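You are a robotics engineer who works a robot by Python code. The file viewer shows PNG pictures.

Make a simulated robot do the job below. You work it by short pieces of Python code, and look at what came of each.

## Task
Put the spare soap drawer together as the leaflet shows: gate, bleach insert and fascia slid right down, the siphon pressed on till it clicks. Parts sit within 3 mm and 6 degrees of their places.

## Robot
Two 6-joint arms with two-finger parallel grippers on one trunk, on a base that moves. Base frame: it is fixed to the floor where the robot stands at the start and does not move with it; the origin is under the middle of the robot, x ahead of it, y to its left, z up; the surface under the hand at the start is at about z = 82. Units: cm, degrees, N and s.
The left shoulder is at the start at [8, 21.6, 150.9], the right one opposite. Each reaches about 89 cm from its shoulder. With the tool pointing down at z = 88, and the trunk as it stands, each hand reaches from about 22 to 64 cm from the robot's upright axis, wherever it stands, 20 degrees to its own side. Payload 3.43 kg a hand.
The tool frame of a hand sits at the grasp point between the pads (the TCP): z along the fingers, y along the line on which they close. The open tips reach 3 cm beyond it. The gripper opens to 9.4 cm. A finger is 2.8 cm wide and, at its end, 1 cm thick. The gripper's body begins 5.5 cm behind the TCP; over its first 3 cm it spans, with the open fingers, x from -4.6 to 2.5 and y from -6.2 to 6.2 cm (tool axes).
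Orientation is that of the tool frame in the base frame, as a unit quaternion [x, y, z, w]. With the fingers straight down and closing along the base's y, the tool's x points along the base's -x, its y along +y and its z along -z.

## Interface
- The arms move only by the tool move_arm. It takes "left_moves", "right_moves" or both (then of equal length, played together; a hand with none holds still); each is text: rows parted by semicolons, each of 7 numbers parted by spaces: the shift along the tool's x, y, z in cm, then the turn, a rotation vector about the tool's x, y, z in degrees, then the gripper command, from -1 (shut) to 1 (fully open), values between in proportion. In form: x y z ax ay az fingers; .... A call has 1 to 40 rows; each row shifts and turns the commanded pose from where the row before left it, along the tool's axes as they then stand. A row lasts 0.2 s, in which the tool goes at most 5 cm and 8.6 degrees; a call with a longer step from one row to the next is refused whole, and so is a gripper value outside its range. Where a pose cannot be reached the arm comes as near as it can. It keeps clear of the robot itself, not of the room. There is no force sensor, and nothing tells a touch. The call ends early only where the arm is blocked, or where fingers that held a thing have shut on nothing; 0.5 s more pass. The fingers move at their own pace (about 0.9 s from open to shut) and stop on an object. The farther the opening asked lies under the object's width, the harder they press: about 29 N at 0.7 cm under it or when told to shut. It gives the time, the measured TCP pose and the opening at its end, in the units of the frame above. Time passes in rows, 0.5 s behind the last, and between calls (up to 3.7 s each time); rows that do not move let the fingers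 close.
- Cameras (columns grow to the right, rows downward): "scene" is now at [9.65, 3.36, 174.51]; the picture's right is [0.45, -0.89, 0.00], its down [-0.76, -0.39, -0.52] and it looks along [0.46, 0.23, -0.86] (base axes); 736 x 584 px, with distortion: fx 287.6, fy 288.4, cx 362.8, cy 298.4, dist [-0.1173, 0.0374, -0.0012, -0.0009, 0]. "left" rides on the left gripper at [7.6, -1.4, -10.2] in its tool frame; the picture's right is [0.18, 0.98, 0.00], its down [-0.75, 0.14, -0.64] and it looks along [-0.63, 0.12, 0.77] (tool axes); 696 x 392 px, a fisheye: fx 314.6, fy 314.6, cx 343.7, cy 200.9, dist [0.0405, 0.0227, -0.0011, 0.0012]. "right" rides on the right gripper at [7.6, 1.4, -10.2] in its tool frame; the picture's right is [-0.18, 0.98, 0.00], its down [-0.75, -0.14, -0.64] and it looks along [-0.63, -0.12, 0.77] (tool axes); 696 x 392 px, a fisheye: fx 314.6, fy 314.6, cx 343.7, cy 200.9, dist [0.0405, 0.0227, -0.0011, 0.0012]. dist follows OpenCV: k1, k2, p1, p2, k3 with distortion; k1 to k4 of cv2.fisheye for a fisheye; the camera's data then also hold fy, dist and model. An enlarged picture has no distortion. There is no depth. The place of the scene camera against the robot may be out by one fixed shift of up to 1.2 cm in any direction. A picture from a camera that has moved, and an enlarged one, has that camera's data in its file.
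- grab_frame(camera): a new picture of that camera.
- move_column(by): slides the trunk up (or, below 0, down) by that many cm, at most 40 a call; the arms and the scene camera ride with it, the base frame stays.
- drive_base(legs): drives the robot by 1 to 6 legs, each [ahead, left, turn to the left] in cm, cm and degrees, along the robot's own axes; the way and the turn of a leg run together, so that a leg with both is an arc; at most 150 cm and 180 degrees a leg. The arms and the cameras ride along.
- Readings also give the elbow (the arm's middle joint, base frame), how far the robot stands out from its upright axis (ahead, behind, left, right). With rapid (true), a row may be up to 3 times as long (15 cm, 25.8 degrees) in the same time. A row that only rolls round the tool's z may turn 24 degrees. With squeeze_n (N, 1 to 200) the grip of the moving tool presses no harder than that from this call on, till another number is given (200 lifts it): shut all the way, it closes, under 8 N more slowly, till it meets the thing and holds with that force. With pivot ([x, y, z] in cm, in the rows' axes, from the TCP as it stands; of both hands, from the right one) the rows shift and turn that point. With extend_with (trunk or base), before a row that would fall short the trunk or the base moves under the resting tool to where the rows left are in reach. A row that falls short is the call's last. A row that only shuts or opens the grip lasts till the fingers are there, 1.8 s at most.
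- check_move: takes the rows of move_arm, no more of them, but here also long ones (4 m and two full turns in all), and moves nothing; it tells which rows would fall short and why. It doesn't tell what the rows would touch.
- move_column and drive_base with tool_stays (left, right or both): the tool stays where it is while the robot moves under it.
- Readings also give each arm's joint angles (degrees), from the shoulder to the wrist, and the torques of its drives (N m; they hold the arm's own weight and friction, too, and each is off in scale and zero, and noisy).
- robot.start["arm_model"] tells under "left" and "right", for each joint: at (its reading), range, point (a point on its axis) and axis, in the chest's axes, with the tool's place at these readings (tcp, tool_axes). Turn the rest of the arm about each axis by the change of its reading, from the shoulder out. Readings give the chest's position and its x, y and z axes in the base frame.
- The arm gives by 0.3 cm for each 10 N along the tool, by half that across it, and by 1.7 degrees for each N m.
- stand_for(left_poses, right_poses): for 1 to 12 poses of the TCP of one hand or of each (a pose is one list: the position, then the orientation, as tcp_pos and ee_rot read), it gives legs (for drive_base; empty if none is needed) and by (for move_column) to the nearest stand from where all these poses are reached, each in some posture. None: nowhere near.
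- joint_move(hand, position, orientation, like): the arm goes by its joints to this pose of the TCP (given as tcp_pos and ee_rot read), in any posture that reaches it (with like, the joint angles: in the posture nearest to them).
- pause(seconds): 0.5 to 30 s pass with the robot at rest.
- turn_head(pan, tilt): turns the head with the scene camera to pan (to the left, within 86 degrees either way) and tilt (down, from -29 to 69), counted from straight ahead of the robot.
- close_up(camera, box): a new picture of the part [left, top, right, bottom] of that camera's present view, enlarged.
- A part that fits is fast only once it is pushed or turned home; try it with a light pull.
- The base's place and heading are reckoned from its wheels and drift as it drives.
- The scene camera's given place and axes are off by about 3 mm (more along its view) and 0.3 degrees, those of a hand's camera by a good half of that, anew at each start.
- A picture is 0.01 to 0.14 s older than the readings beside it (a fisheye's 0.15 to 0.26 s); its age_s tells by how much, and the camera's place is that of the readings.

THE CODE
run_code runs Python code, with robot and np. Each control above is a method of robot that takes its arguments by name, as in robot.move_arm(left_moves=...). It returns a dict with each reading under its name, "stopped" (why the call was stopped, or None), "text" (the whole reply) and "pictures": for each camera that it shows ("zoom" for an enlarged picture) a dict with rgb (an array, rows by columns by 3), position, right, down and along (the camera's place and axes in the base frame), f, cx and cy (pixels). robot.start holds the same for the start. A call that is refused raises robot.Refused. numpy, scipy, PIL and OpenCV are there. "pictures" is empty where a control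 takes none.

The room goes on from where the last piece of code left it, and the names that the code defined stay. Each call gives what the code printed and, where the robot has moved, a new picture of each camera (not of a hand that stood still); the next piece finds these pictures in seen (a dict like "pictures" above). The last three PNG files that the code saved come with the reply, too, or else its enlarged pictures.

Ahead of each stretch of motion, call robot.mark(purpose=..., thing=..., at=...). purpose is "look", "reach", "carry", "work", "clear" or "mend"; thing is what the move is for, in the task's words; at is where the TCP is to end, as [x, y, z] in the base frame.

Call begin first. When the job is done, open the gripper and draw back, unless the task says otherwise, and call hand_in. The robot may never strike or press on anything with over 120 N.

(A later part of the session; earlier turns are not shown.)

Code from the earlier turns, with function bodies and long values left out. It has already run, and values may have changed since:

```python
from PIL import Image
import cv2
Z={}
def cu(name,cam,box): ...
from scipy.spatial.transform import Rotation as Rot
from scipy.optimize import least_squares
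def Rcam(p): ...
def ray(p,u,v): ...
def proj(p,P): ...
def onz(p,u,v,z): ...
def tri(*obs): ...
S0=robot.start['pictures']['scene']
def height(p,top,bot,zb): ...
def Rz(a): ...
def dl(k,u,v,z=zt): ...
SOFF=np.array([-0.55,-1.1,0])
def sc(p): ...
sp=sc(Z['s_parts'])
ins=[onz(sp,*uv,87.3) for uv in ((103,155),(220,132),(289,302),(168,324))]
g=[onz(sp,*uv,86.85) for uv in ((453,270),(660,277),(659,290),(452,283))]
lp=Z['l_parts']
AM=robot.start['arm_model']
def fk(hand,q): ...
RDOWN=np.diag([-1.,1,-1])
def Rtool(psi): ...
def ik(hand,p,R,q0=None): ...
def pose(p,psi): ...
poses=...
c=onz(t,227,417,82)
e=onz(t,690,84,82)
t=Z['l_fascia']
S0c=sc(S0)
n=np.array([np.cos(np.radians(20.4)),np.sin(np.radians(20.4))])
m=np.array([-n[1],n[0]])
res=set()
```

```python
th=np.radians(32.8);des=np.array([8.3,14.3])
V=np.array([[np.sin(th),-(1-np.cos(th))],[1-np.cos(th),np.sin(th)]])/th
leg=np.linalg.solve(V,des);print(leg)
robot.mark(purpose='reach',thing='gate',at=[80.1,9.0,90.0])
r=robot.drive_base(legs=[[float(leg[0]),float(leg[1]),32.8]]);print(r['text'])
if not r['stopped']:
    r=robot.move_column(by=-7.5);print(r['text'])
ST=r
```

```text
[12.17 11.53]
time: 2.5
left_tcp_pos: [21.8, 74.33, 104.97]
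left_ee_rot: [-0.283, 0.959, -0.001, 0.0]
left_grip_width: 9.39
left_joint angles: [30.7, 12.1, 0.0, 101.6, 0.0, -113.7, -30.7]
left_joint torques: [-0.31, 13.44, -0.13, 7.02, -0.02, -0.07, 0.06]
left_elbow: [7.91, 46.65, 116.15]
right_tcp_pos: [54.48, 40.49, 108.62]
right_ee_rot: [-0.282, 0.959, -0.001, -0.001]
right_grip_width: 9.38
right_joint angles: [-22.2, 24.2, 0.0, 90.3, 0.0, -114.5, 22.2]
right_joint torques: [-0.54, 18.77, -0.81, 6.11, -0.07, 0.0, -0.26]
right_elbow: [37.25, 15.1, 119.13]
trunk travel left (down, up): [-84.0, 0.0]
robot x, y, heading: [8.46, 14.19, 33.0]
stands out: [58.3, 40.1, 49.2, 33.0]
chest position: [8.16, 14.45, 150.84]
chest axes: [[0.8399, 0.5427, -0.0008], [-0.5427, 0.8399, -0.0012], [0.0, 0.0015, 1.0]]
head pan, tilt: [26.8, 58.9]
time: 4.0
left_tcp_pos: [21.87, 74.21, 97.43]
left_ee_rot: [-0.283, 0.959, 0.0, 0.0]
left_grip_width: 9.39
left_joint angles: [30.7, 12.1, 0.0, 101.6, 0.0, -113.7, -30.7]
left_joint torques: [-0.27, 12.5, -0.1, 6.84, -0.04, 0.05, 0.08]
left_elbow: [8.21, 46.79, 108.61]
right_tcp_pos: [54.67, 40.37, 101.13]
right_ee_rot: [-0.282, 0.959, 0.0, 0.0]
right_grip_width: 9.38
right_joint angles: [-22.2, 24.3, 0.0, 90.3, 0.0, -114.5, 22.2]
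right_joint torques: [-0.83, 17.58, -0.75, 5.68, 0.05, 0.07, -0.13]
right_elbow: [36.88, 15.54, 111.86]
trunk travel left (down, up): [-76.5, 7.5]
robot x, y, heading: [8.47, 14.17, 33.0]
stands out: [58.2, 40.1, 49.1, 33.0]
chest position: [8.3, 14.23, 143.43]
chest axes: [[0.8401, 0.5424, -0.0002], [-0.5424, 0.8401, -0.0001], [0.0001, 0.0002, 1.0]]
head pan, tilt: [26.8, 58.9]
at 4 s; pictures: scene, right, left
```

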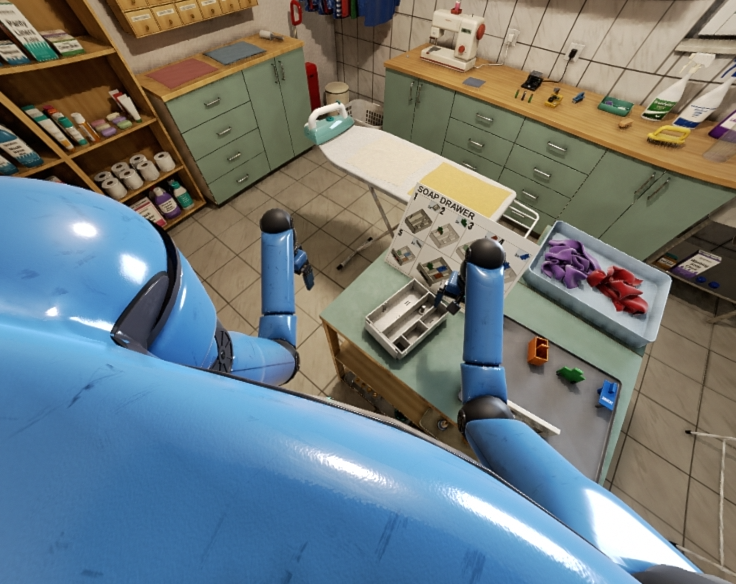

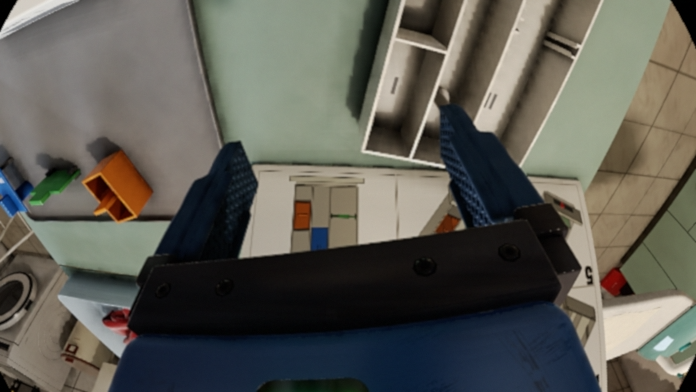

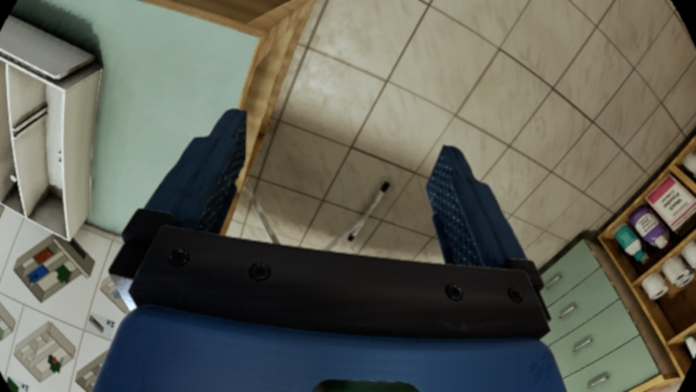

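```python
TP={}
def cu(name,cam,box):
    r=robot.close_up(camera=cam,box=box); p=r['pictures']['zoom']; p['cam']=cam
    p['tcp']=np.array(ST['right_tcp_pos']);p['Rt']=Rot.from_quat(ST['right_ee_rot']).as_matrix()
    Z[name]=p; return p
seen1=dict(seen)
cu('leaf5','scene',[385,185,480,290])
cu('s2_parts','scene',[520,325,630,420])
cu('s2_drawer','scene',[358,272,460,365])
for k,v in seen.items(): print(k,v['position'])
R=Rot.from_quat(ST['right_ee_rot']).as_matrix()
print(R.T@(seen['right']['position']-ST['right_tcp_pos']));print(np.round(R.T@Rcam(seen['right']),4).tolist())
R=Rot.from_quat(robot.start['right_ee_rot']).as_matrix();p=robot.start['pictures']['right']
print(R.T@(p['position']-robot.start['right_tcp_pos']));print(np.round(R.T@Rcam(p),4).tolist())
print(repr(ST['right_ee_rot']),ST['right_tcp_pos'])
```

```text
scene [ 14.47  22.26 167.04]
right [ 47.38  37.37 111.5 ]
left [ 16.08  68.9  107.9 ]
[  7.75   1.42 -10.37]
[[-0.184, -0.7529, -0.6319], [0.9829, -0.1406, -0.1188], [0.0006, -0.643, 0.7659]]
[  7.63   1.3  -10.32]
[[-0.1829, -0.7536, -0.6313], [0.9831, -0.1401, -0.1177], [0.0003, -0.6422, 0.7665]]
[-0.282, 0.959, 0.0, 0.0] [54.67, 40.37, 101.13]
at 4 s; pictures: 060_zoom.png, 061_zoom.png, 062_zoom.png
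```

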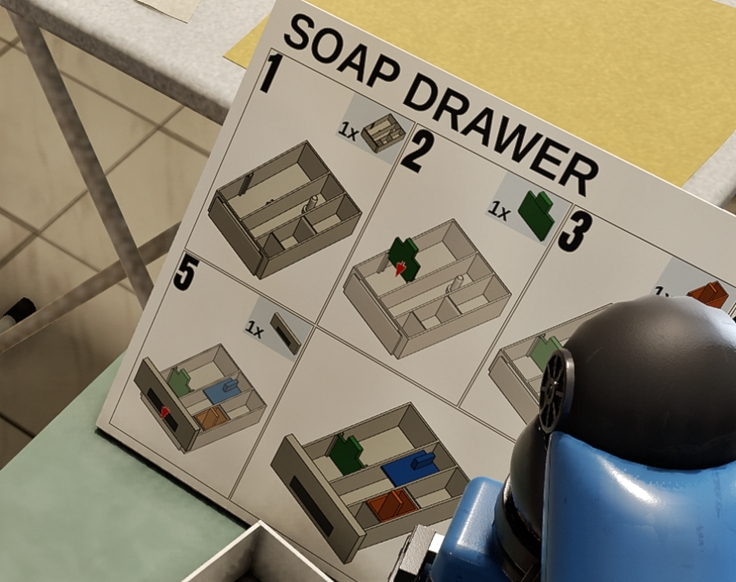

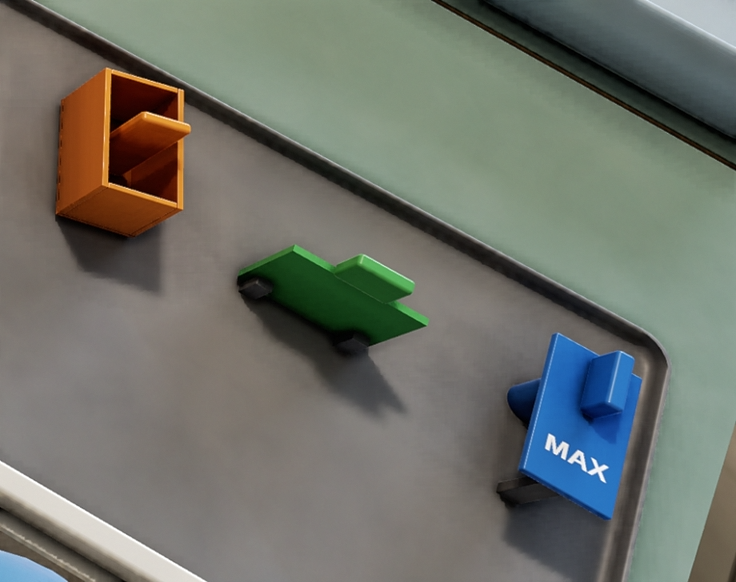

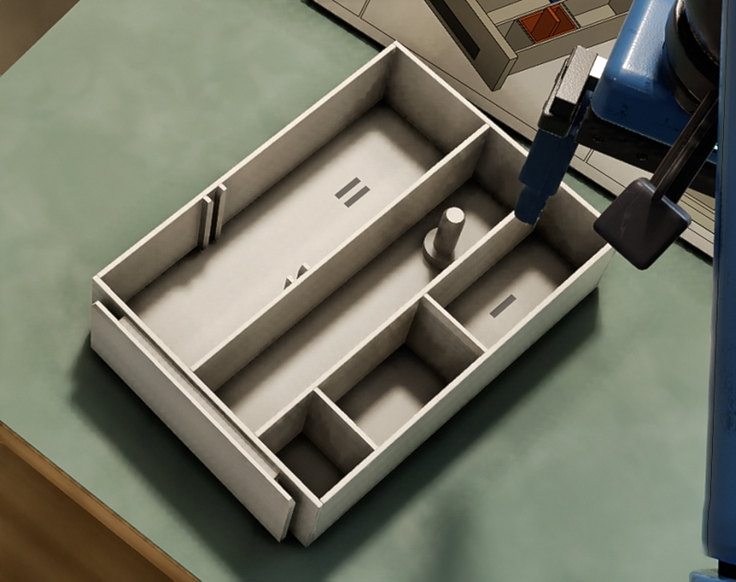

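```python
cu('r2_drawer','right',[350,0,610,180])
cu('r2_parts','right',[0,120,160,240])
cu('l2_drawer','left',[0,20,130,240])
```

```text
at 4 s; pictures: 063_zoom.png, 064_zoom.png, 065_zoom.png
```

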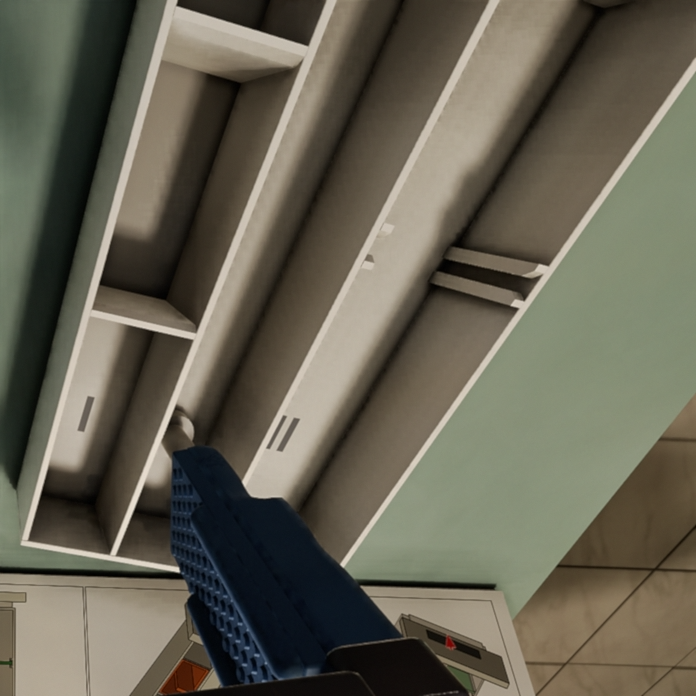

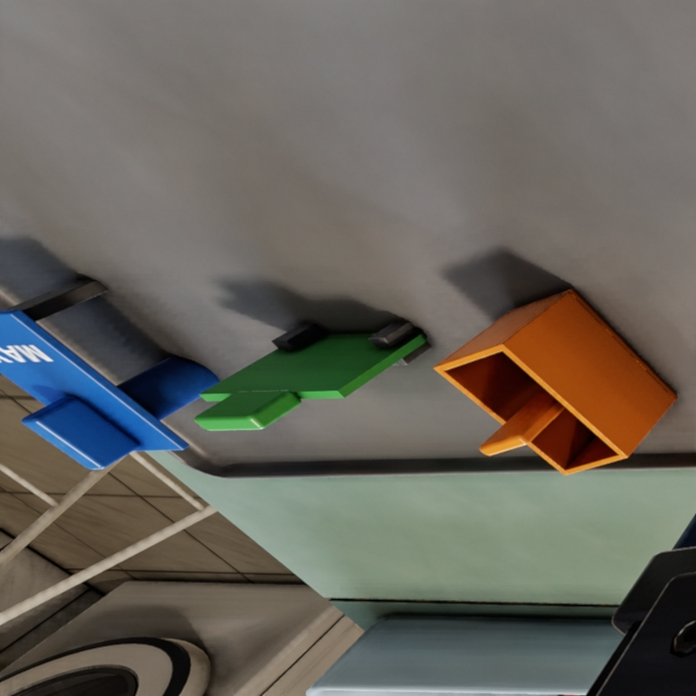

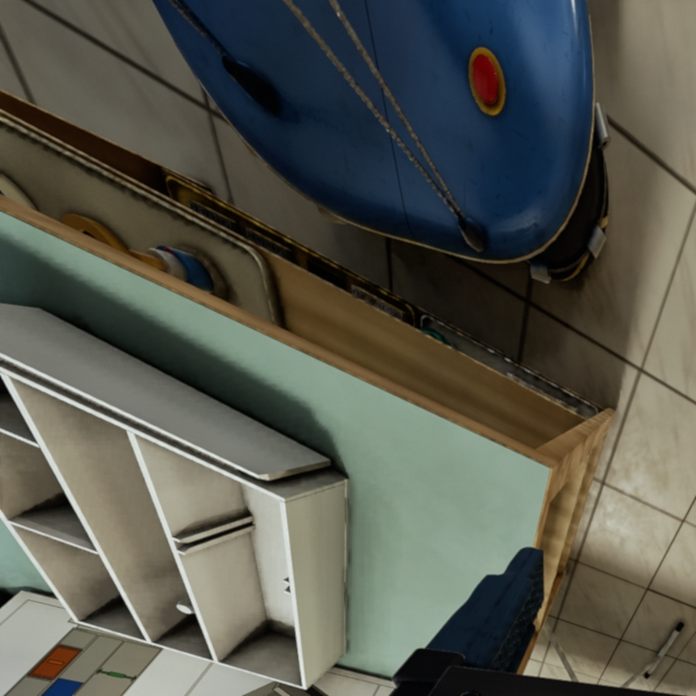

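```python
from scipy.ndimage import map_coordinates, gaussian_filter
def box(x0,x1,y0,y1,z0,z1): return np.array([[x0,y0,z0],[x1,y1,z1]],float)
def box_edges(b):
    E=[]
    for ax in range(3):
        o=[i for i in range(3) if i!=ax]
        for i in (0,1):
            for j in (0,1):
                p=np.zeros(3);p[o[0]]=b[i,o[0]];p[o[1]]=b[j,o[1]];q=p.copy();p[ax]=b[0,ax];q[ax]=b[1,ax];E.append((p,q))
    return E
def visible(P,c,boxes,eps=0.02):
    d=c-P;d=np.where(np.abs(d)<1e-9,1e-9,d);vis=np.ones(len(P),bool)
    for b in boxes:
        t0=(b[0]+eps-P)/d;t1=(b[1]-eps-P)/d
        tn=np.minimum(t0,t1).max(1);tf=np.maximum(t0,t1).min(1)
        vis&=~((tf>np.maximum(tn,0))&(tn<1))
    return vis
def T6(x): return Rot.from_euler('xyz',[x[4],x[5],x[3]],degrees=True).as_matrix(),np.array(x[:3])  # x y z yaw roll pitch
def samples(edges,step=0.25):
    I=[];T=[]
    for i,(p,q) in enumerate(edges):
        L=np.linalg.norm(q-p);n=max(1,int(L/step))
        for t in (np.arange(n)+0.5)/n: I.append(i);T.append(t)
    return np.array(I),np.array(T)
def epts(edges,I,T):
    E=np.array(edges);return E[I,0]*(1-T[:,None])+E[I,1]*T[:,None],E[I,1]-E[I,0]
def match(pic,edges,boxes,R,t,k=5,thr=4,step=0.25,mask=None):
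    I,T=samples(edges,step);P,Dv=epts(edges,I,T)
    v=visible(P,(np.array(pic['position'])-t)@R,boxes)
    W=P@R.T+t;v&=((W-pic['position'])@Rcam(pic)[:,2])>1
    uv=proj(pic,W);uv2=proj(pic,W+0.01*(Dv/np.linalg.norm(Dv,axis=1)[:,None])@R.T)
    tg=uv2-uv;tg/=np.linalg.norm(tg,axis=1)[:,None]+1e-12;nn=np.c_[-tg[:,1],tg[:,0]]
    H,Wd=pic['rgb'].shape[:2]
    v&=(uv[:,0]>k+2)&(uv[:,0]<Wd-k-3)&(uv[:,1]>k+2)&(uv[:,1]<H-k-3)
    I,T,uv,nn,tg=I[v],T[v],uv[v],nn[v],tg[v]
    if 'sm' not in pic: pic['sm']=gaussian_filter(pic['rgb'].astype(float),(0.7,0.7,0))
    s=np.arange(-k-1,k+1.01,0.25);prof=0
    for a in (-1.5,0,1.5):
        X=uv[:,None,:]+s[None,:,None]*nn[:,None,:]+a*tg[:,None,:]
        prof=prof+np.stack([map_coordinates(pic['sm'][...,c],[X[...,1],X[...,0]],order=1,mode='nearest') for c in range(3)],-1)/3
    g=np.linalg.norm(prof[:,8:]-prof[:,:-8],axis=2)/2/1.73;sg=s[4:-4]
    out=[]
    for i in range(len(I)):
        if mask is not None and not mask[int(uv[i,1]),int(uv[i,0])]: continue
        gi=g[i];pk=np.where((gi[1:-1]>=gi[:-2])&(gi[1:-1]>gi[2:])&(gi[1:-1]>max(thr,0.5*gi.max())))[0]+1
        if len(pk)==0: continue
        j=pk[np.argmin(np.abs(sg[pk]))];out.append((i,sg[j]))
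    if not out: return None
    ii=np.array([o[0] for o in out]);ss=np.array([o[1] for o in out])
    return I[ii],T[ii],uv[ii]+ss[:,None]*nn[ii],nn[ii]
def efit(fn,x0,free,ks=(6,4,2.5),thr=4,step=0.25,prior=None,masks=None,verbose=True):
    # fn(x)-> list of (pic,edges,boxes,R,t)
    x=np.array(x0,float);free=list(free)
    for k in ks:
        M=[match(*it,k=k,thr=thr,step=step,mask=it[0].get('mask')) for it in fn(x)]
        def res(y):
            xx=x.copy();xx[free]=y;o=[]
            for it,m in zip(fn(xx),M):
                if m is None: continue
                P,_=epts(it[1],m[0],m[1]);o.append(((proj(it[0],P@it[3].T+it[4])-m[2])*m[3]).sum(1))
            if prior: o.append(prior(xx))
            return np.concatenate(o)
        s=least_squares(res,x[free],loss='cauchy',f_scale=max(0.6,k/4),diff_step=None);x[free]=s.x
    if verbose: print('n',[0 if m is None else len(m[0]) for m in M],'med|r|',np.median(np.abs(s.fun)).round(2))
    return x
def overlay(items,name,scale=1):
    ims={}
    for pic,edges,boxes,R,t in items:
        key=id(pic['rgb'])
        if key not in ims: ims[key]=cv2.resize(np.ascontiguousarray(pic['rgb']),None,fx=scale,fy=scale,interpolation=cv2.INTER_CUBIC)
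        im=ims[key];I,T=samples(edges,0.12);P,_=epts(edges,I,T);v=visible(P,(np.array(pic['position'])-t)@R,boxes)
        W=P@R.T+t;v&=((W-pic['position'])@Rcam(pic)[:,2])>1
        if not v.any(): continue
        for u,w in (proj(pic,W[v])+0.5)*scale-0.5:
            if 0<=u<im.shape[1]-1 and 0<=w<im.shape[0]-1: im[int(round(w)),int(round(u))]=(255,0,255); cv2.circle(im,(int(round(u)),int(round(w))),1 if scale>1 else 0,(255,0,255),-1)
    L=list(ims.values());H=max(i.shape[0] for i in L)
    Image.fromarray(np.hstack([np.pad(i,((0,H-i.shape[0]),(0,0),(0,0))) for i in L])).save(name)
def pfit(obs,x0,free):
    x=np.array(x0,float);free=list(free)
    def res(y):
        xx=x.copy();xx[free]=y;R,t=T6(xx);return np.concatenate([proj(p,R@np.array(q)+t)[0]-uv for p,q,uv in obs])
    s=least_squares(res,x[free]);x[free]=s.x;print('pt res',s.fun.round(1));return x
# drawer dims: halfW, L, H, wall, w1, w2, c1, c2, ct, gate u, rib half gap, rib t, rib depth
DD=np.array([7.96,21.89,5.7,0.28,-3.44,1.04,3.98,11.92,0.21,7.96,0.445,0.205,0.41])
def drawer(d=None):
    W,L,H,w,w1,w2,c1,c2,ct,gu,gh,rt,rd=DD if d is None else d
    B=[box(0,w,-W,W,0,H),box(L-w,L,-W,W,0,H),box(0,L,-W,-W+w,0,H),box(0,L,W-w,W,0,H),box(w,L-w,w1-w/2,w1+w/2,0,H),box(w,L-w,w2-w/2,w2+w/2,0,H),
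       box(c1,c1+ct,-W+w,w1-w/2,0,H),box(c2-ct,c2,-W+w,w1-w/2,0,H)]
    for a,b in ((gu-gh-rt,gu-gh),(gu+gh,gu+gh+rt)):
        B+=[box(a,b,W-w-rd,W-w,0,H),box(a,b,w2+w/2,w2+w/2+rd,0,H)]
    E=[e for b in B for e in box_edges(b) if e[0][2]==H and e[1][2]==H]
    E+=[(np.array([u,y,0.]),np.array([u,y,H])) for u in (0,L) for y in (-W,W)]
    return E,B+[box(-0.93,-0.53,-7,7,0,5.25),box(-0.53,0,-5.5,5.5,0,5.2)]
p=Z['r2_drawer']
xr=pfit([(p,(21.89,-7.96,5.7),(21,544)),(p,(3.98,-7.67,5.7),(177,8)),(p,(3.98,-3.58,5.7),(308,47)),(p,(11.71,-7.67,5.7),(92,310)),(p,(11.92,-3.58,5.7),(194,339)),(p,(7.31,7.67,5.7),(550,266)),(p,(8.61,7.67,5.7),(520,309))],[37.1,48.5,82,11,0,0],range(4));print(xr)
p=Z['s2_drawer']
xs=pfit([(p,(0,7.96,5.7),(92,278)),(p,(21.89,7.96,5.7),(395,41)),(p,(0,-7.96,5.7),(321,507)),(p,(0,-7.96,0),(306,547))],[37.1,48.5,82,11,0,0],range(4));print(xs)
p=Z['l2_drawer']
xl=pfit([(p,(0,7.96,5.7),(286,499)),(p,(21.89,7.96,5.7),(305,688)),(p,(0,7.96,0),(346,479)),(p,(0.28,1.04,5.7),(130,434)),(p,(0.28,-3.44,5.7),(4,375))],[37.1,48.5,82,11,0,0],range(4));print(xl)
def dfn(keys): return lambda x:[(Z[k],*drawer(),*T6(x)) for k in keys]
f0=lambda x:[(Z[k],*drawer(x[6:]),*T6(x)) for k in ('d_a','d_b','d_c')]
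x=efit(f0,np.r_[37.1,48.49,82,11.02,0,0,DD],[0,1,3,6,7]+list(range(9,19)),step=0.1);print(x.round(3).tolist());DD=x[6:]
xr=efit(dfn(['r2_drawer']),xr,range(4));print(xr, efit(dfn(['r2_drawer']),xr,range(6)))
xs=efit(dfn(['s2_drawer']),xs,range(4),ks=(2.5,2));print(xs)
xl=efit(dfn(['l2_drawer']),xl,range(4),ks=(2.5,2));print(xl)
overlay(dfn(['r2_drawer'])(xr)+dfn(['s2_drawer'])(xs),'o.png')
```

```text
pt res [ 0.4  0.5 -0.4 -0.9  0.8 -0.2  0.5  0.5  0.3  1.1 -1.4  0.7 -0.1 -1.3]
[37.07 47.85 82.05 11.08  0.    0.  ]
pt res [ 0.7  0.1 -0.2 -0.4 -0.9 -0.1  0.5  0.4]
[37.29 49.26 82.59 11.01  0.    0.  ]
pt res [-2.9  0.3 -0.5  0.5  3.1 -0.1 -0.1 -1.1  0.7  0.6]
[37.28 48.22 81.65 10.72  0.    0.  ]
n [859, 685, 1104] med|r| 0.27
[37.077, 48.475, 82.0, 11.054, 0.0, 0.0, 7.972, 21.934, 5.7, 0.278, -3.438, 1.05, 3.998, 11.925, 0.211, 7.97, 0.442, 0.216, 0.412]
n [724] med|r| 0.24
n [724] med|r| 0.24
[37.05 47.82 82.05 10.98  0.    0.  ] [37.06 47.82 82.05 10.97 -0.06 -0.04]
n [999] med|r| 0.23
[37.2  49.24 82.75 10.84  0.    0.  ]
n [899] med|r| 0.47
[37.09 48.27 81.71 10.86  0.    0.  ]
at 4 s; pictures: o.png
```

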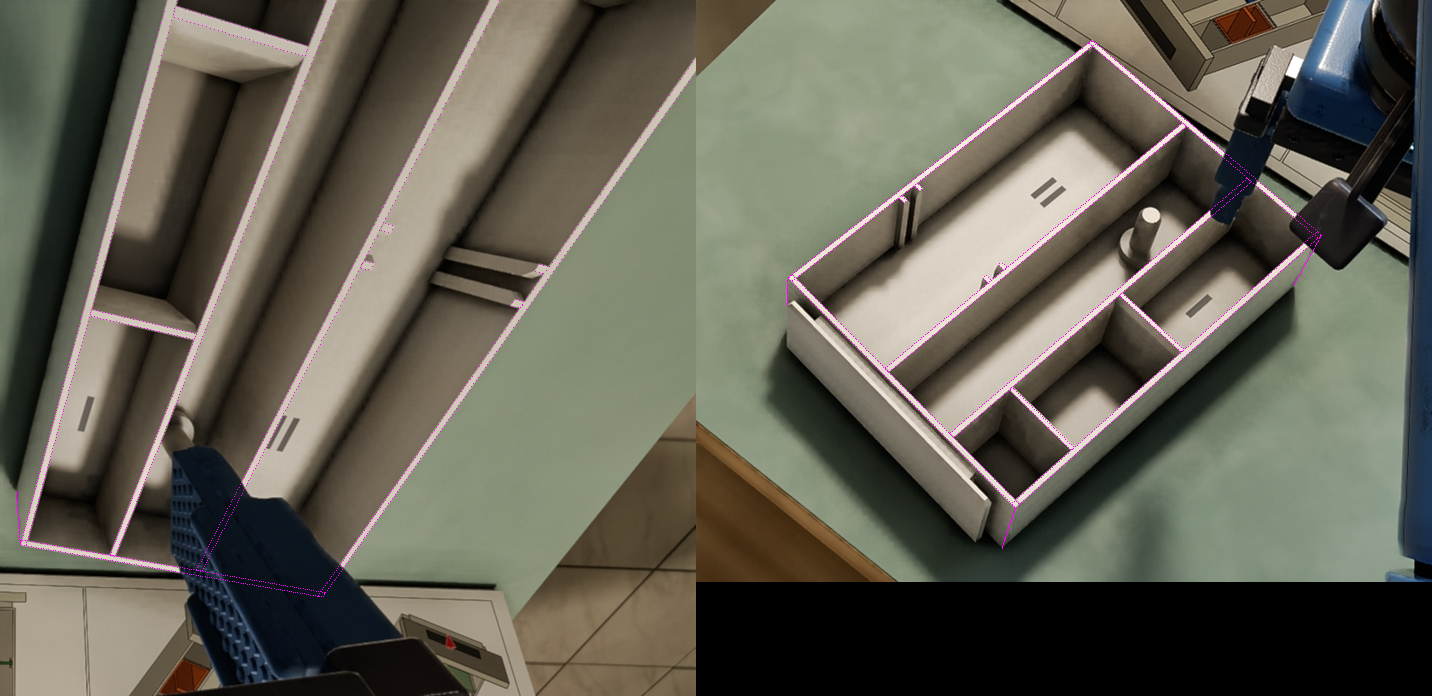

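```python
cu('f_l','right',[170,125,290,265])
cu('f_r','right',[420,95,540,235])
```

```text
at 4 s; pictures: 066_zoom.png, 067_zoom.png
```

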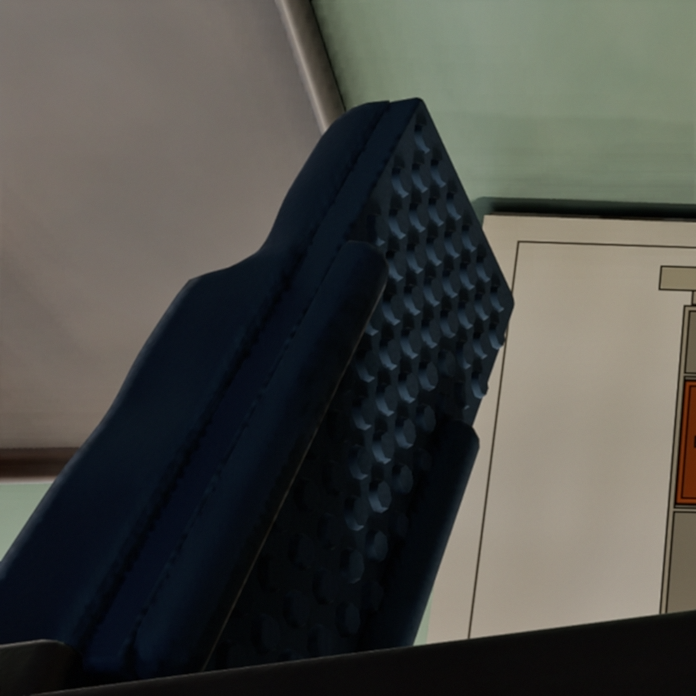

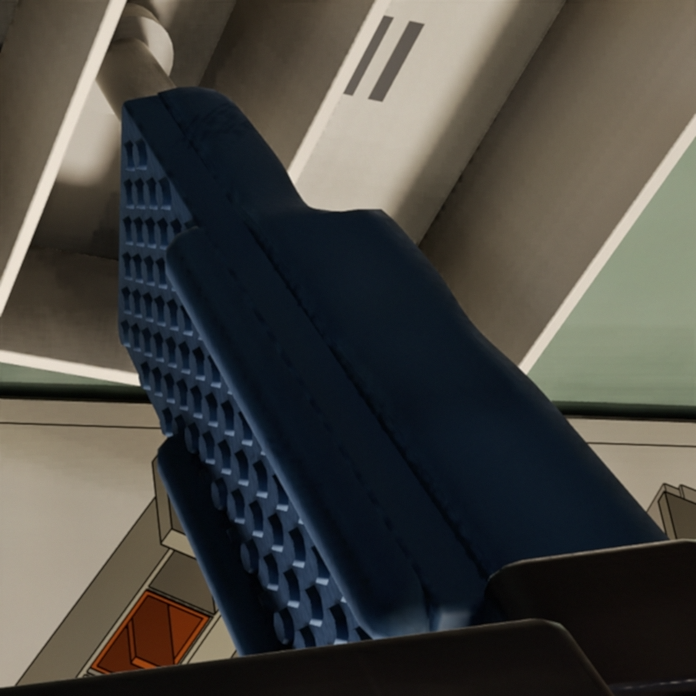

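```python
RCT=Rot.from_matrix([Rot.from_quat(ST['right_ee_rot']).as_matrix().T@Rcam(seen1['right']),Rot.from_quat(robot.start['right_ee_rot']).as_matrix().T@Rcam(robot.start['pictures']['right'])]).mean().as_matrix()
def intool(p,c):
    q=dict(p);q['position']=np.array(c);q['right'],q['down'],q['along']=RCT.T;return q
def res(x):
    c=x[:3];hx=x[3];hy=4.69
    a=intool(Z['f_l'],c);b=intool(Z['f_r'],c)
    return np.r_[proj(a,[hx,-hy,3])[0]-(421,95),proj(a,[-hx,-hy,3])[0]-(515,303),proj(b,[hx,hy,3])[0]-(121,101),proj(b,[-hx,hy,3])[0]-(118,338)]
s=least_squares(res,[7.6,1.4,-10.2,1.4]);print(s.x,s.fun)
# gate model: local x = normal, y = along plate
def gate(d):
    hw,ht,H,tw,tt,TH=d
    B=[box(-ht,ht,-hw,hw,0,H),box(-tt,tt,-tw,tw,H,TH)]
    return [e for b in B for e in box_edges(b)],B
GD=np.array([3.2,0.26,4.55,1.3,0.4,6.6])
def insert(d):
    hl,hw,H,w,tw,tt,TH=d
    B=[box(-hl,-hl+w,-hw,hw,0,H),box(hl-w,hl,-hw,hw,0,H),box(-hl,hl,-hw,-hw+w,0,H),box(-hl,hl,hw-w,hw,0,H),box(-tt,tt,-tw,tw,0,TH)]
    E=box_edges(box(-hl,hl,-hw,hw,0,H))+[e for e in box_edges(box(-hl+w,hl-w,-hw+w,hw-w,0,H)) if e[0][2]==H and e[1][2]==H]+box_edges(B[4])
    return E,B
ID=np.array([3.48,1.96,5.0,0.2,1.2,0.3,7.1])
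p=Z['r2_parts'];s2=dict(Z['s2_parts']);s2['position']=s2['position']+(xr-xs)[:3];Z['s2p']=s2
for n,a,b in (('ins near L',(503,346),(103,184)),('ins near R',(433,368),(183,209)),('ins far L',(628,457),(107,67)),('ins far R',(566,475),(184,89)),('ins bot',(572,289),(56,213)),
              ('gate near L',(337,389),(291,252)),('gate near R',(200,395),(423,326)),('sip far L',(187,448),(556,333))):
    print(n,tri((p,*a),(s2,*b)))
```

```text
[ 7.39  1.47 -9.94  1.37] [-0.64 -0.95  0.68  1.05  0.81  1.12 -0.89 -1.25]
ins near L (array([72.38, 18.52, 87.49]), [0.09, 0.09])
ins near R (array([74.82, 15.51, 87.55]), [0.07, 0.07])
ins far L (array([77.69, 22.98, 87.44]), [0.06, 0.06])
ins far R (array([80.24, 20.01, 87.45]), [0.06, 0.06])
ins bot (array([72.28, 18.51, 82.83]), [0.05, 0.05])
gate near L (array([77.79, 11.23, 87.54]), [0.11, 0.11])
gate near R (array([80.34,  5.5 , 87.61]), [0.18, 0.18])
sip far L (array([86.74,  1.66, 86.36]), [0.11, 0.11])
at 4 s; pictures: none, as the robot has not moved
```

```python
CORR=np.array([-0.14,0.14,0.13]);CT=np.array([7.55,1.5,-10.22])
def fix(p,corr=None):
    q=dict(p);Rt=Rcam(p)@RCT.T;q['position']=np.array(p['position'])+Rt@(CORR if corr is None else corr);return q
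def sh(p,d):
    q=dict(p);q['position']=np.array(p['position'])+d;return q
XD=efit(lambda x:[(fix(Z['r2_drawer']),*drawer(),*T6(x))],xr+np.r_[0.04,0.19,-0.13,0,0,0],range(4));print(XD)
SOFF2=(XD-xs)[:3];print(SOFF2)
cu('r2_gate','right',[20,150,95,220]);cu('s2_gate','scene',[548,358,594,392])
```

```text
n [724] med|r| 0.24
[37.09 48.01 81.92 10.99  0.    0.  ]
[-0.1  -1.22 -0.83]
at 4 s; pictures: 068_zoom.png, 069_zoom.png
```

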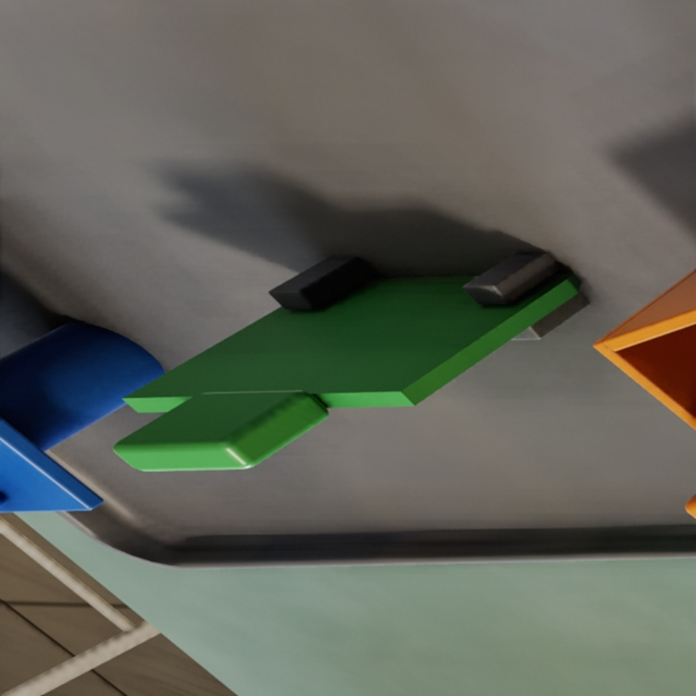

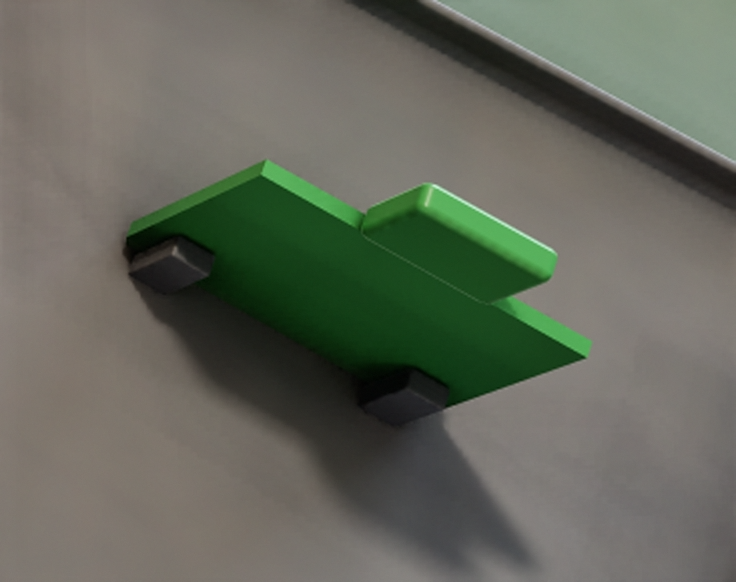

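```python
a=fix(Z['r2_gate']);b=sh(Z['s2_gate'],SOFF2)
for n,u,v in (('nL',(402,390),(262,176)),('fL',(415,405),(267,159)),('nR',(122,399),(587,358)),('fR',(137,412),(591,342)),('botL',(567,277),(127,236))): print(n,tri((a,*u),(b,*v)))
def gate(d):
    hw,ht,H,tw,tt,TH=d
    B=[box(-ht,ht,-hw,hw,0,H),box(-tt,tt,-tw,tw,H,TH)]
    return [e for b in B for e in box_edges(b)],B
fg=lambda x:[(p,*gate(x[6:]),*T6(x)) for p in (a,b)]
x=efit(fg,np.r_[79.35,8.6,82.3,24.2,0,0,3.15,0.24,5.1,1.3,0.45,7.1],[0,1,2,3,6,7,8,9,10,11],ks=(12,8,5,3),thr=2,step=0.1);print(x)
XG=x[:6];GD=x[6:]
overlay(fg(x),'o.png')
```

```text
nL (array([77.97, 11.39, 87.35]), [0.09, 0.09])
fL (array([78.31, 11.58, 87.41]), [0.09, 0.09])
nR (array([80.49,  5.58, 87.45]), [0.12, 0.12])
fR (array([80.82,  5.75, 87.47]), [0.12, 0.12])
botL (array([77.94, 11.42, 82.81]), [0.06, 0.06])
n [252, 342] med|r| 0.25
[79.58  8.5  82.17 23.76  0.    0.    3.21  0.2   4.88  1.23  0.33  7.13]
at 4 s; pictures: o.png
```

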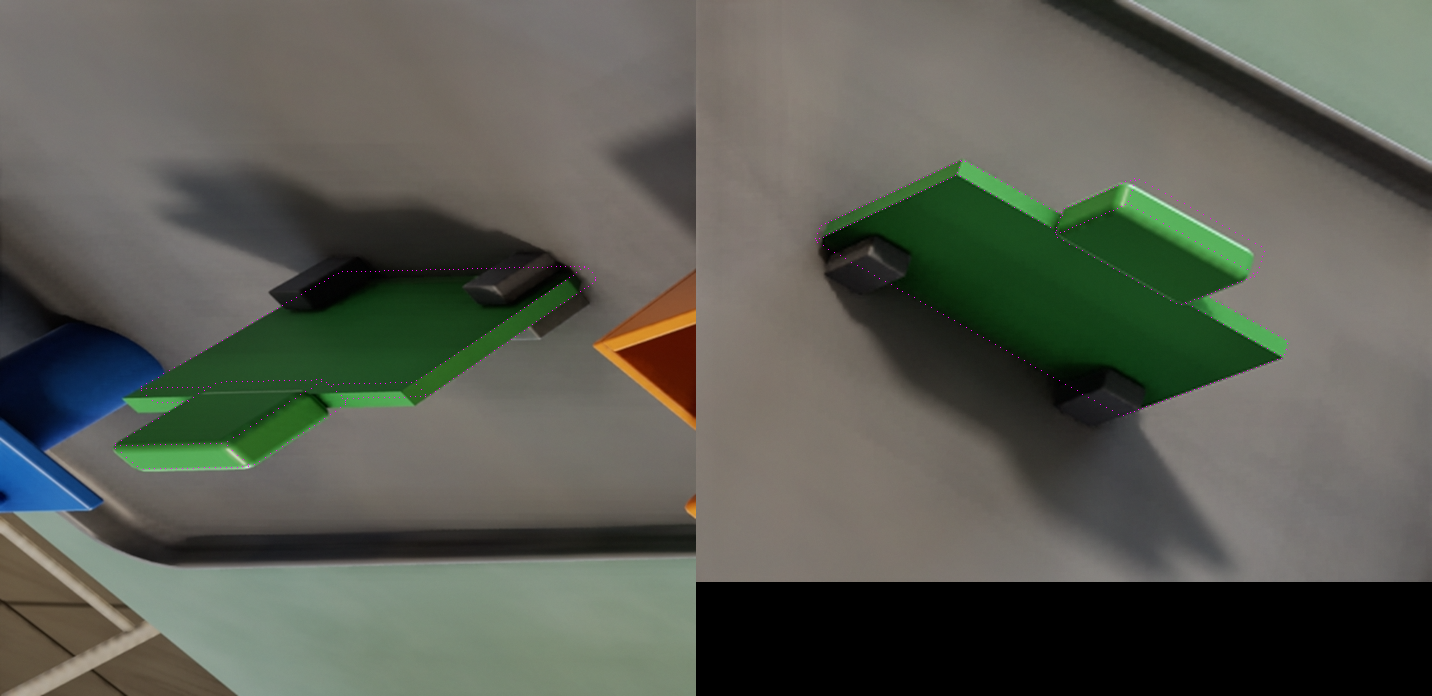

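```python
print('leaflet top right',tri((S0c,361,193),(sh(seen1['scene'],SOFF2+[0,0.5,0]),538,247)),'top left',tri((S0c,246,183),(sh(seen1['scene'],SOFF2+[0,0.5,0]),418,178)))
from scipy.interpolate import PchipInterpolator
def handpose(p=None):
    if p is None: p=robot.grab_frame(camera='right')['pictures']['right']
    Rt=Rcam(p)@RCT.T;return np.array(p['position'])+Rt@CORR-Rt@CT,Rt
def ypr(Rt): return Rot.from_matrix(Rt@RDOWN).as_euler('xyz',degrees=True)[[2,0,1]]
def gcmd(w): return float(np.clip(w/9.4*2-1,-1,1))
def rows_from(P0,R0,poses):
    out=[];P,R=P0,R0
    for p,Rn,g in poses:
        d=R.T@(p-P);a=Rot.from_matrix(R.T@Rn).as_rotvec(degrees=True)
        out.append(' '.join('%.4f'%v for v in (*d,*a,g)));P,R=p,Rn
    return '; '.join(out)
def bez(C,t):
    C=[np.array(c,float) for c in C]
    while len(C)>1: C=[a*(1-t)+b*t for a,b in zip(C[:-1],C[1:])]
    return C[0]
def plan(P0,R0,ctrl,g0,g1,vmax=4.2,wmax=8.3,R1=None,nmin=2,ramp=2.5):
    # ctrl: Bezier control points [x,y,z,psi] after the start
    y0=ypr(R0)[0];C=[np.r_[P0,y0]]+[np.array(c,float) for c in ctrl]
    ts=np.linspace(0,1,400);X=np.array([bez(C,t) for t in ts]);dX=np.diff(X,axis=0)
    cost=np.r_[0,np.cumsum(np.maximum(np.linalg.norm(dX[:,:3],axis=1)/vmax,np.abs(dX[:,3])/wmax))]
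    n=nmin
    while True:
        w=np.minimum(1,np.minimum(np.arange(n)+1,n-np.arange(n))/ramp)
        if w.sum()>=cost[-1]: break
        n+=1
    s=np.cumsum(w)/w.sum();out=[]
    e0=Rot.from_matrix(Rtool(y0).T@R0).as_rotvec();e1=np.zeros(3) if R1 is None else Rot.from_matrix(Rtool(C[-1][3]).T@R1).as_rotvec()
    for f in s:
        x=bez(C,np.interp(f*cost[-1],cost,ts))
        out.append((x[:3],Rtool(x[3])@Rot.from_rotvec(e0*(1-f)+e1*f).as_matrix(),g1 if g0 is None else g0+(g1-g0)*min(1,f*1.4)))
    return out
def joints(poses,st):
    Rc=np.array(st['chest axes']).T;c=np.array(st['chest position']);q=st['right_joint angles'];Q=[]
    for p,R,g in poses:
        q,e=ik('right',Rc.T@(p-c),Rc.T@R,q);Q.append(np.r_[p,ypr(R)[0],q[[0,1,3,4,5,6]],e])
    return np.array(Q)
P0,R0=handpose(seen1['right']);print(P0,ypr(R0))
ps=plan(P0,R0,[[60,24,100.5,65],[79.45,8.55,99,113.7],[79.45,8.55,94.5,113.7]],None,gcmd(4.0))
print(joints(ps,ST).round(1));rows=rows_from(P0,R0,ps);print(robot.check_move(right_moves=rows)['text'])
```

```text
leaflet top right (array([ 88.65,  43.23, 103.02]), [0.08, 0.08]) top left (array([ 69.12,  80.56, 109.24]), [0.27, 0.27])
[ 54.59  40.39 101.15] [32.74 -0.01 -0.03]
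[[  55.1   38.9  101.1   35.8  -20.7   22.8   92.3   -0.  -115.    17.7    0. ]
 [  56.4   35.9  100.9   42.1  -17.2   20.4   95.7   -0.  -116.1    7.9    0. ]
 [  58.4   32.3  100.7   50.1  -12.3   18.3   98.6   -0.  -116.8   -4.9    0. ]
 [  60.5   28.8  100.5   58.2   -7.2   17.1   99.9    0.  -116.9  -18.1    0. ]
 [  62.9   25.6  100.2   66.2   -2.    16.8   99.8    0.  -116.5  -31.4    0. ]
 [  65.4   22.4   99.9   74.3    3.2   17.3   98.4    0.  -115.7  -44.7    0. ]
 [  68.    19.4   99.4   82.4    8.2   18.5   95.7    0.  -114.3  -57.7    0. ]
 [  70.8   16.5   98.9   90.4   12.8   20.5   91.8    0.  -112.3  -70.4    0. ]
 [  73.7   13.7   98.2   98.4   17.1   23.1   86.4    0.  -109.6  -82.7    0. ]
 [  76.6   11.    97.2  106.3   20.9   26.4   79.4    0.  -105.8  -94.3    0. ]
 [  78.8    9.1   95.8  112.1   23.4   29.3   72.2    0.  -101.5 -102.7    0. ]
 [  79.4    8.6   94.5  113.7   24.1   30.2   68.3    0.   -98.5 -104.9    0. ]]
right hand would fall short: row 2, 3, 4 (row 2: joint 5 at its end (1 is at the shoulder); short by 2.2 cm and 4.0 degrees; another posture of the arm reaches the last pose; with extend_with the robot looks for a place from which the rows are in reach)
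at 4 s; pictures: scene
```

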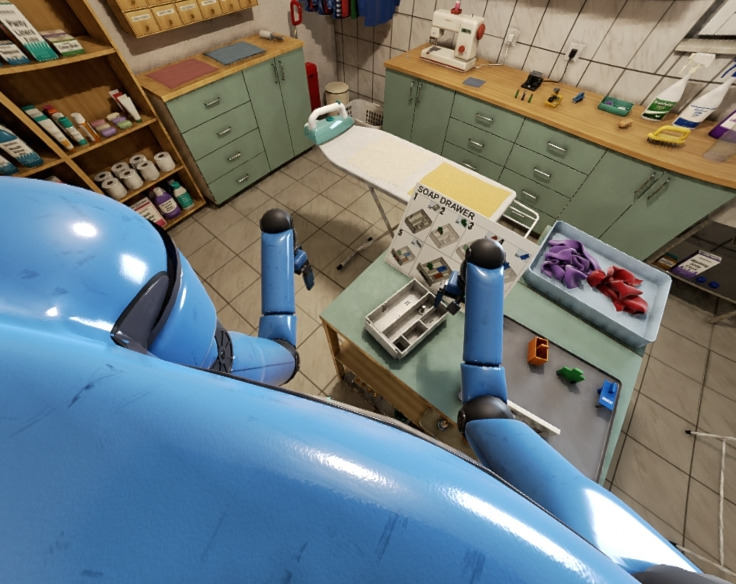

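```python
def go(ps,P0,R0,**kw):
    global ST,CMD
    rows=rows_from(P0,R0,ps)
    c=robot.check_move(right_moves=rows)['text']
    if 'fall short' in c and 'would fall short: row' in c: print('NOT MOVED',c);return False
    ST=robot.move_arm(right_moves=rows,**kw);CMD=(ps[-1][0].copy(),ps[-1][1].copy())
    P,R=handpose()
    print('t',ST['time'],'stopped',ST['stopped'],'| cmd',CMD[0],ypr(CMD[1]),'| cam',P,ypr(R),'| read',ST['right_tcp_pos'],'w',ST['right_grip_width'],'chest',ST['chest position'],'tq',ST['right_joint torques'])
    return not ST['stopped']
ps=plan(P0,R0,[[62,30,97,60],[78,10,98,110],[79.45,8.55,94.5,113.7]],None,gcmd(4.0))
print(joints(ps,ST)[:,8].round(1))
robot.mark(purpose='reach',thing='gate',at=[79.45,8.55,89.8])
go(ps,P0,R0)
```

```text
[-114.  -113.6 -113.  -112.5 -111.8 -110.9 -109.8 -108.4 -106.5 -103.9 -100.9  -98.5]
t 6.9 stopped None | cmd [79.45  8.55 94.5 ] [113.7   0.    0. ] | cam [79.51  8.44 94.41] [113.81  -0.16   0.08] | read [79.58, 8.53, 94.58] w 4.05 chest [8.32, 14.21, 143.43] tq [-1.0, 19.07, -0.28, 6.67, -0.01, 0.05, -0.11]
at 7 s; pictures: scene, right
```

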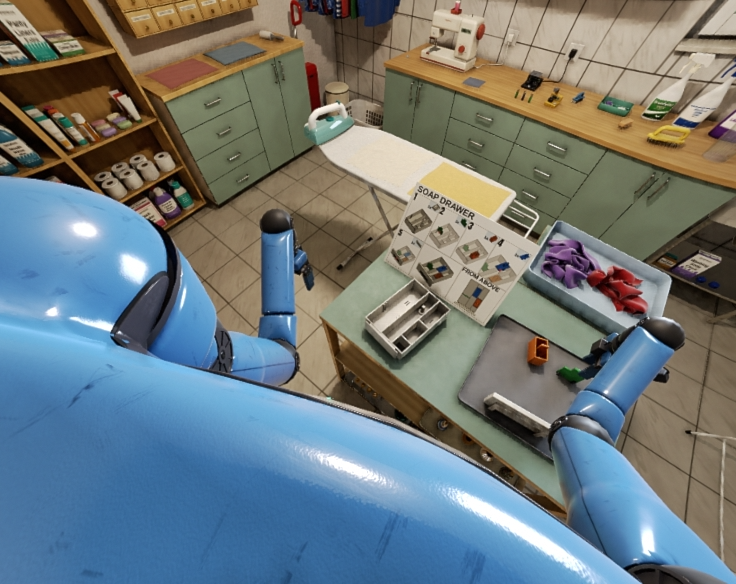

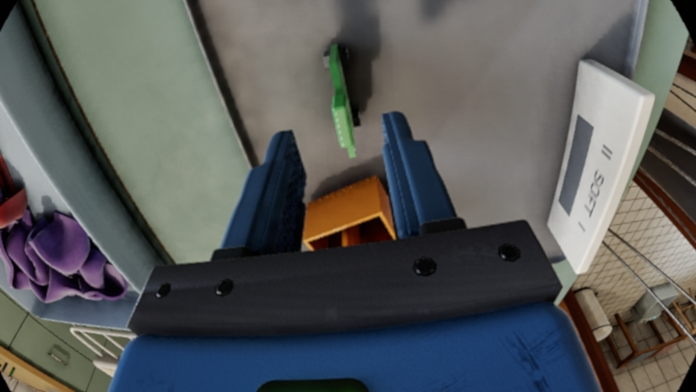

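```python
cu('r3_gate','right',[275,30,410,165]);cu('r3_fascia','right',[535,45,665,285]);cu('r3_ins','right',[285,150,415,270])
c=fix(Z['r3_gate']);print(handpose(Z['r3_gate'])[0],ypr(handpose(Z['r3_gate'])[1]))
fg=lambda x:[(p,*gate(x[6:]),*T6(x)) for p in (a,c)]
overlay(fg(np.r_[79.45,8.55,82.3,23.7,0,0,3.18,0.2,5.0,1.22,0.35,7.0]),'o.png')
Image.fromarray(Z['r3_fascia']['rgb']).save('f.png')
```

```text
[79.51  8.44 94.41] [113.81  -0.16   0.08]
at 7 s; pictures: o.png, f.png
```

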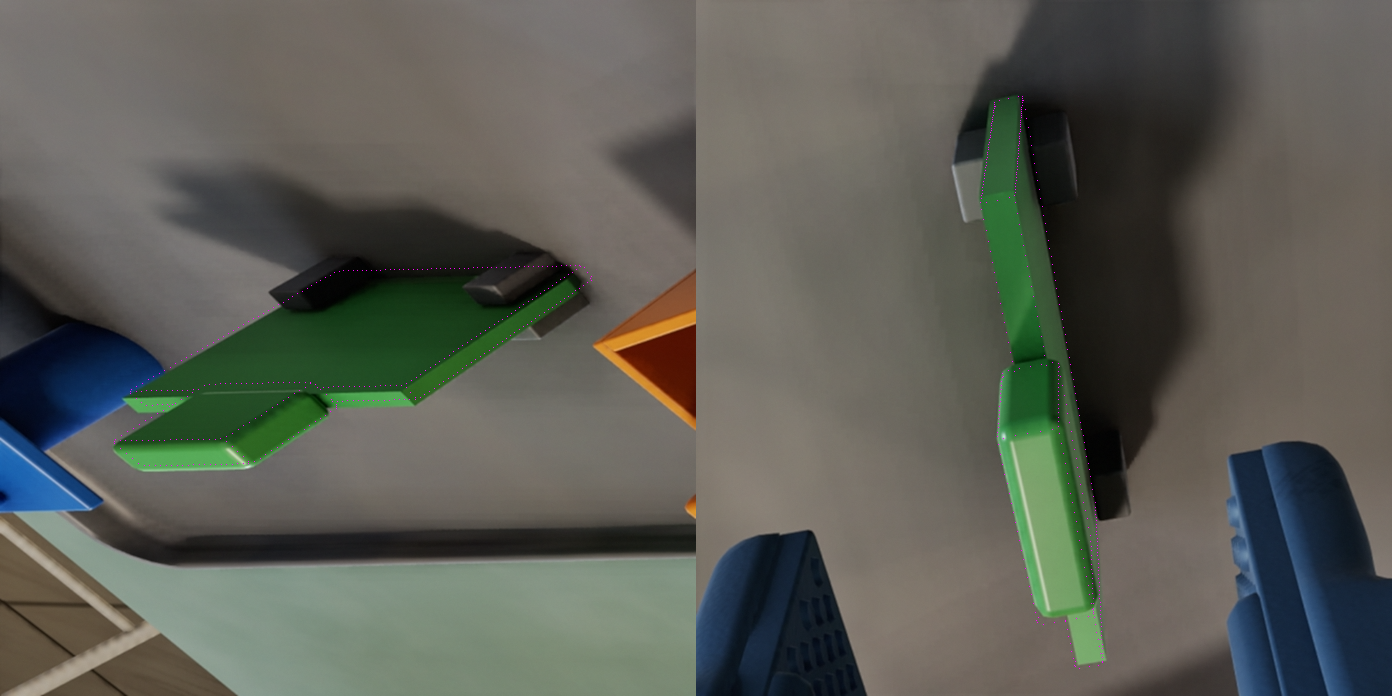

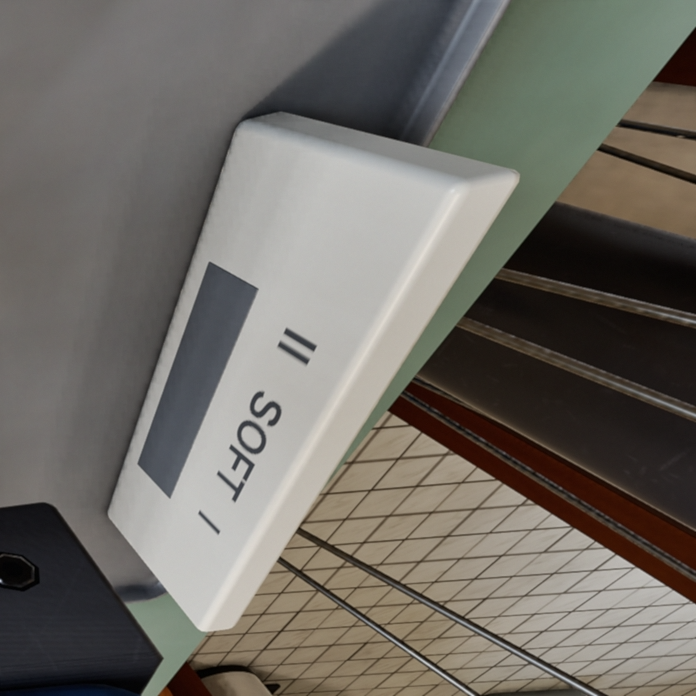

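```python
for n,u,v in (('nL',(402,390),(410,660)),('fL',(415,405),(382,664)),('nR',(122,399),(321,192)),('fR',(137,412),(284,198))): print(n,tri((a,*u),(c,*v)))
x=efit(fg,np.r_[79.5,8.6,82.4,23.7,0,0,3.15,0.2,5.0,1.22,0.35,7.0],[0,1,2,3,6,7,8,9,10,11],ks=(12,8,5,3),thr=1.5,step=0.1);print(x)
XG=x[:6];GD=x[6:]
overlay(fg(x),'o.png')
```

```text
nL (array([78.02, 11.33, 87.35]), [0.08, 0.08])
fL (array([78.4 , 11.49, 87.37]), [0.09, 0.09])
nR (array([80.59,  5.52, 87.46]), [0.08, 0.08])
fR (array([80.97,  5.66, 87.45]), [0.06, 0.06])
n [394, 302] med|r| 0.58
[79.43  8.64 82.66 24.16  0.    0.    3.24  0.21  4.86  1.3   0.31  6.77]
at 7 s; pictures: o.png
```

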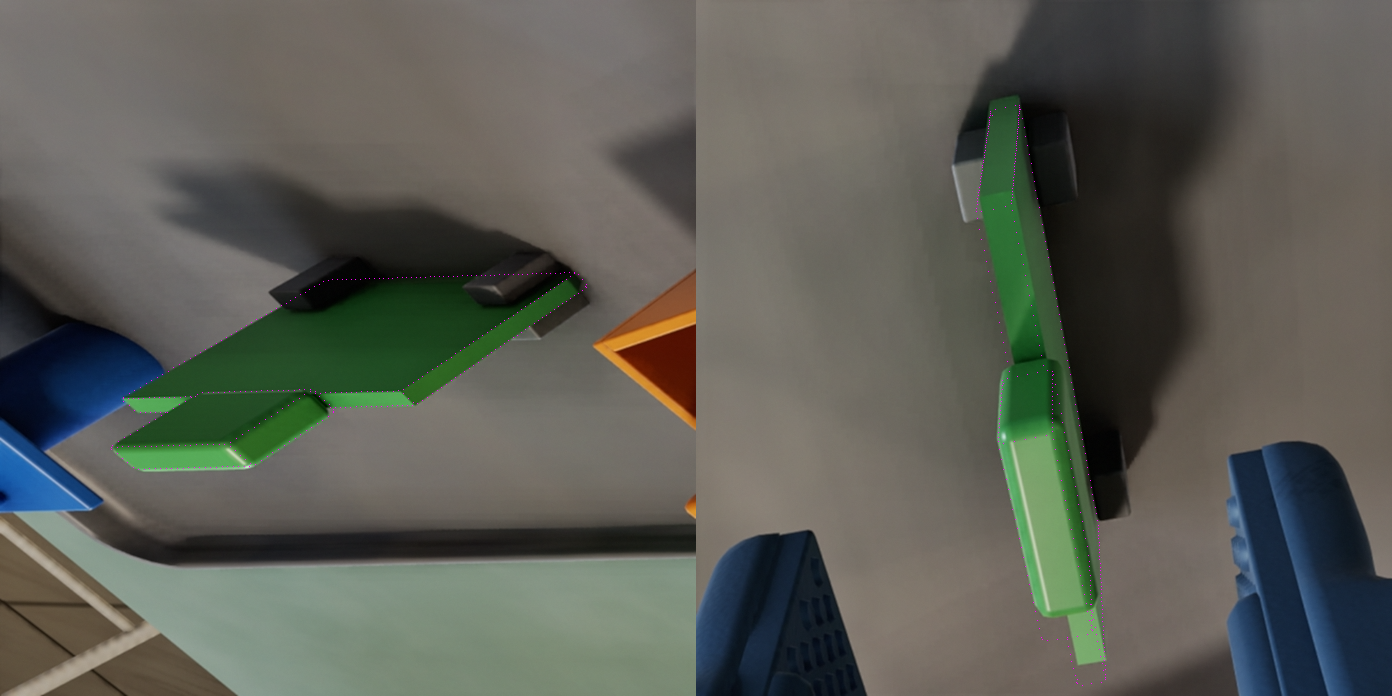

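```python
P0,R0=handpose()
ps=plan(P0,R0,[[79.5,8.5,89.9,113.8]],None,gcmd(3.0),vmax=2.0)
ps+=[(ps[-1][0],ps[-1][1],-1)]
go(ps,P0,R0)
cu('r4_gate','right',[265,30,420,200])
```

```text
t 9.0 stopped None | cmd [79.5  8.5 89.9] [113.8   0.    0. ] | cam [79.49  8.57 89.84] [113.79   0.17  -0.06] | read [79.53, 8.61, 89.98] w 0.69 chest [8.3, 14.21, 143.43] tq [-0.64, 20.07, -0.99, 6.43, 0.03, 0.08, -0.16]
at 9 s; pictures: scene, right, 083_zoom.png
```

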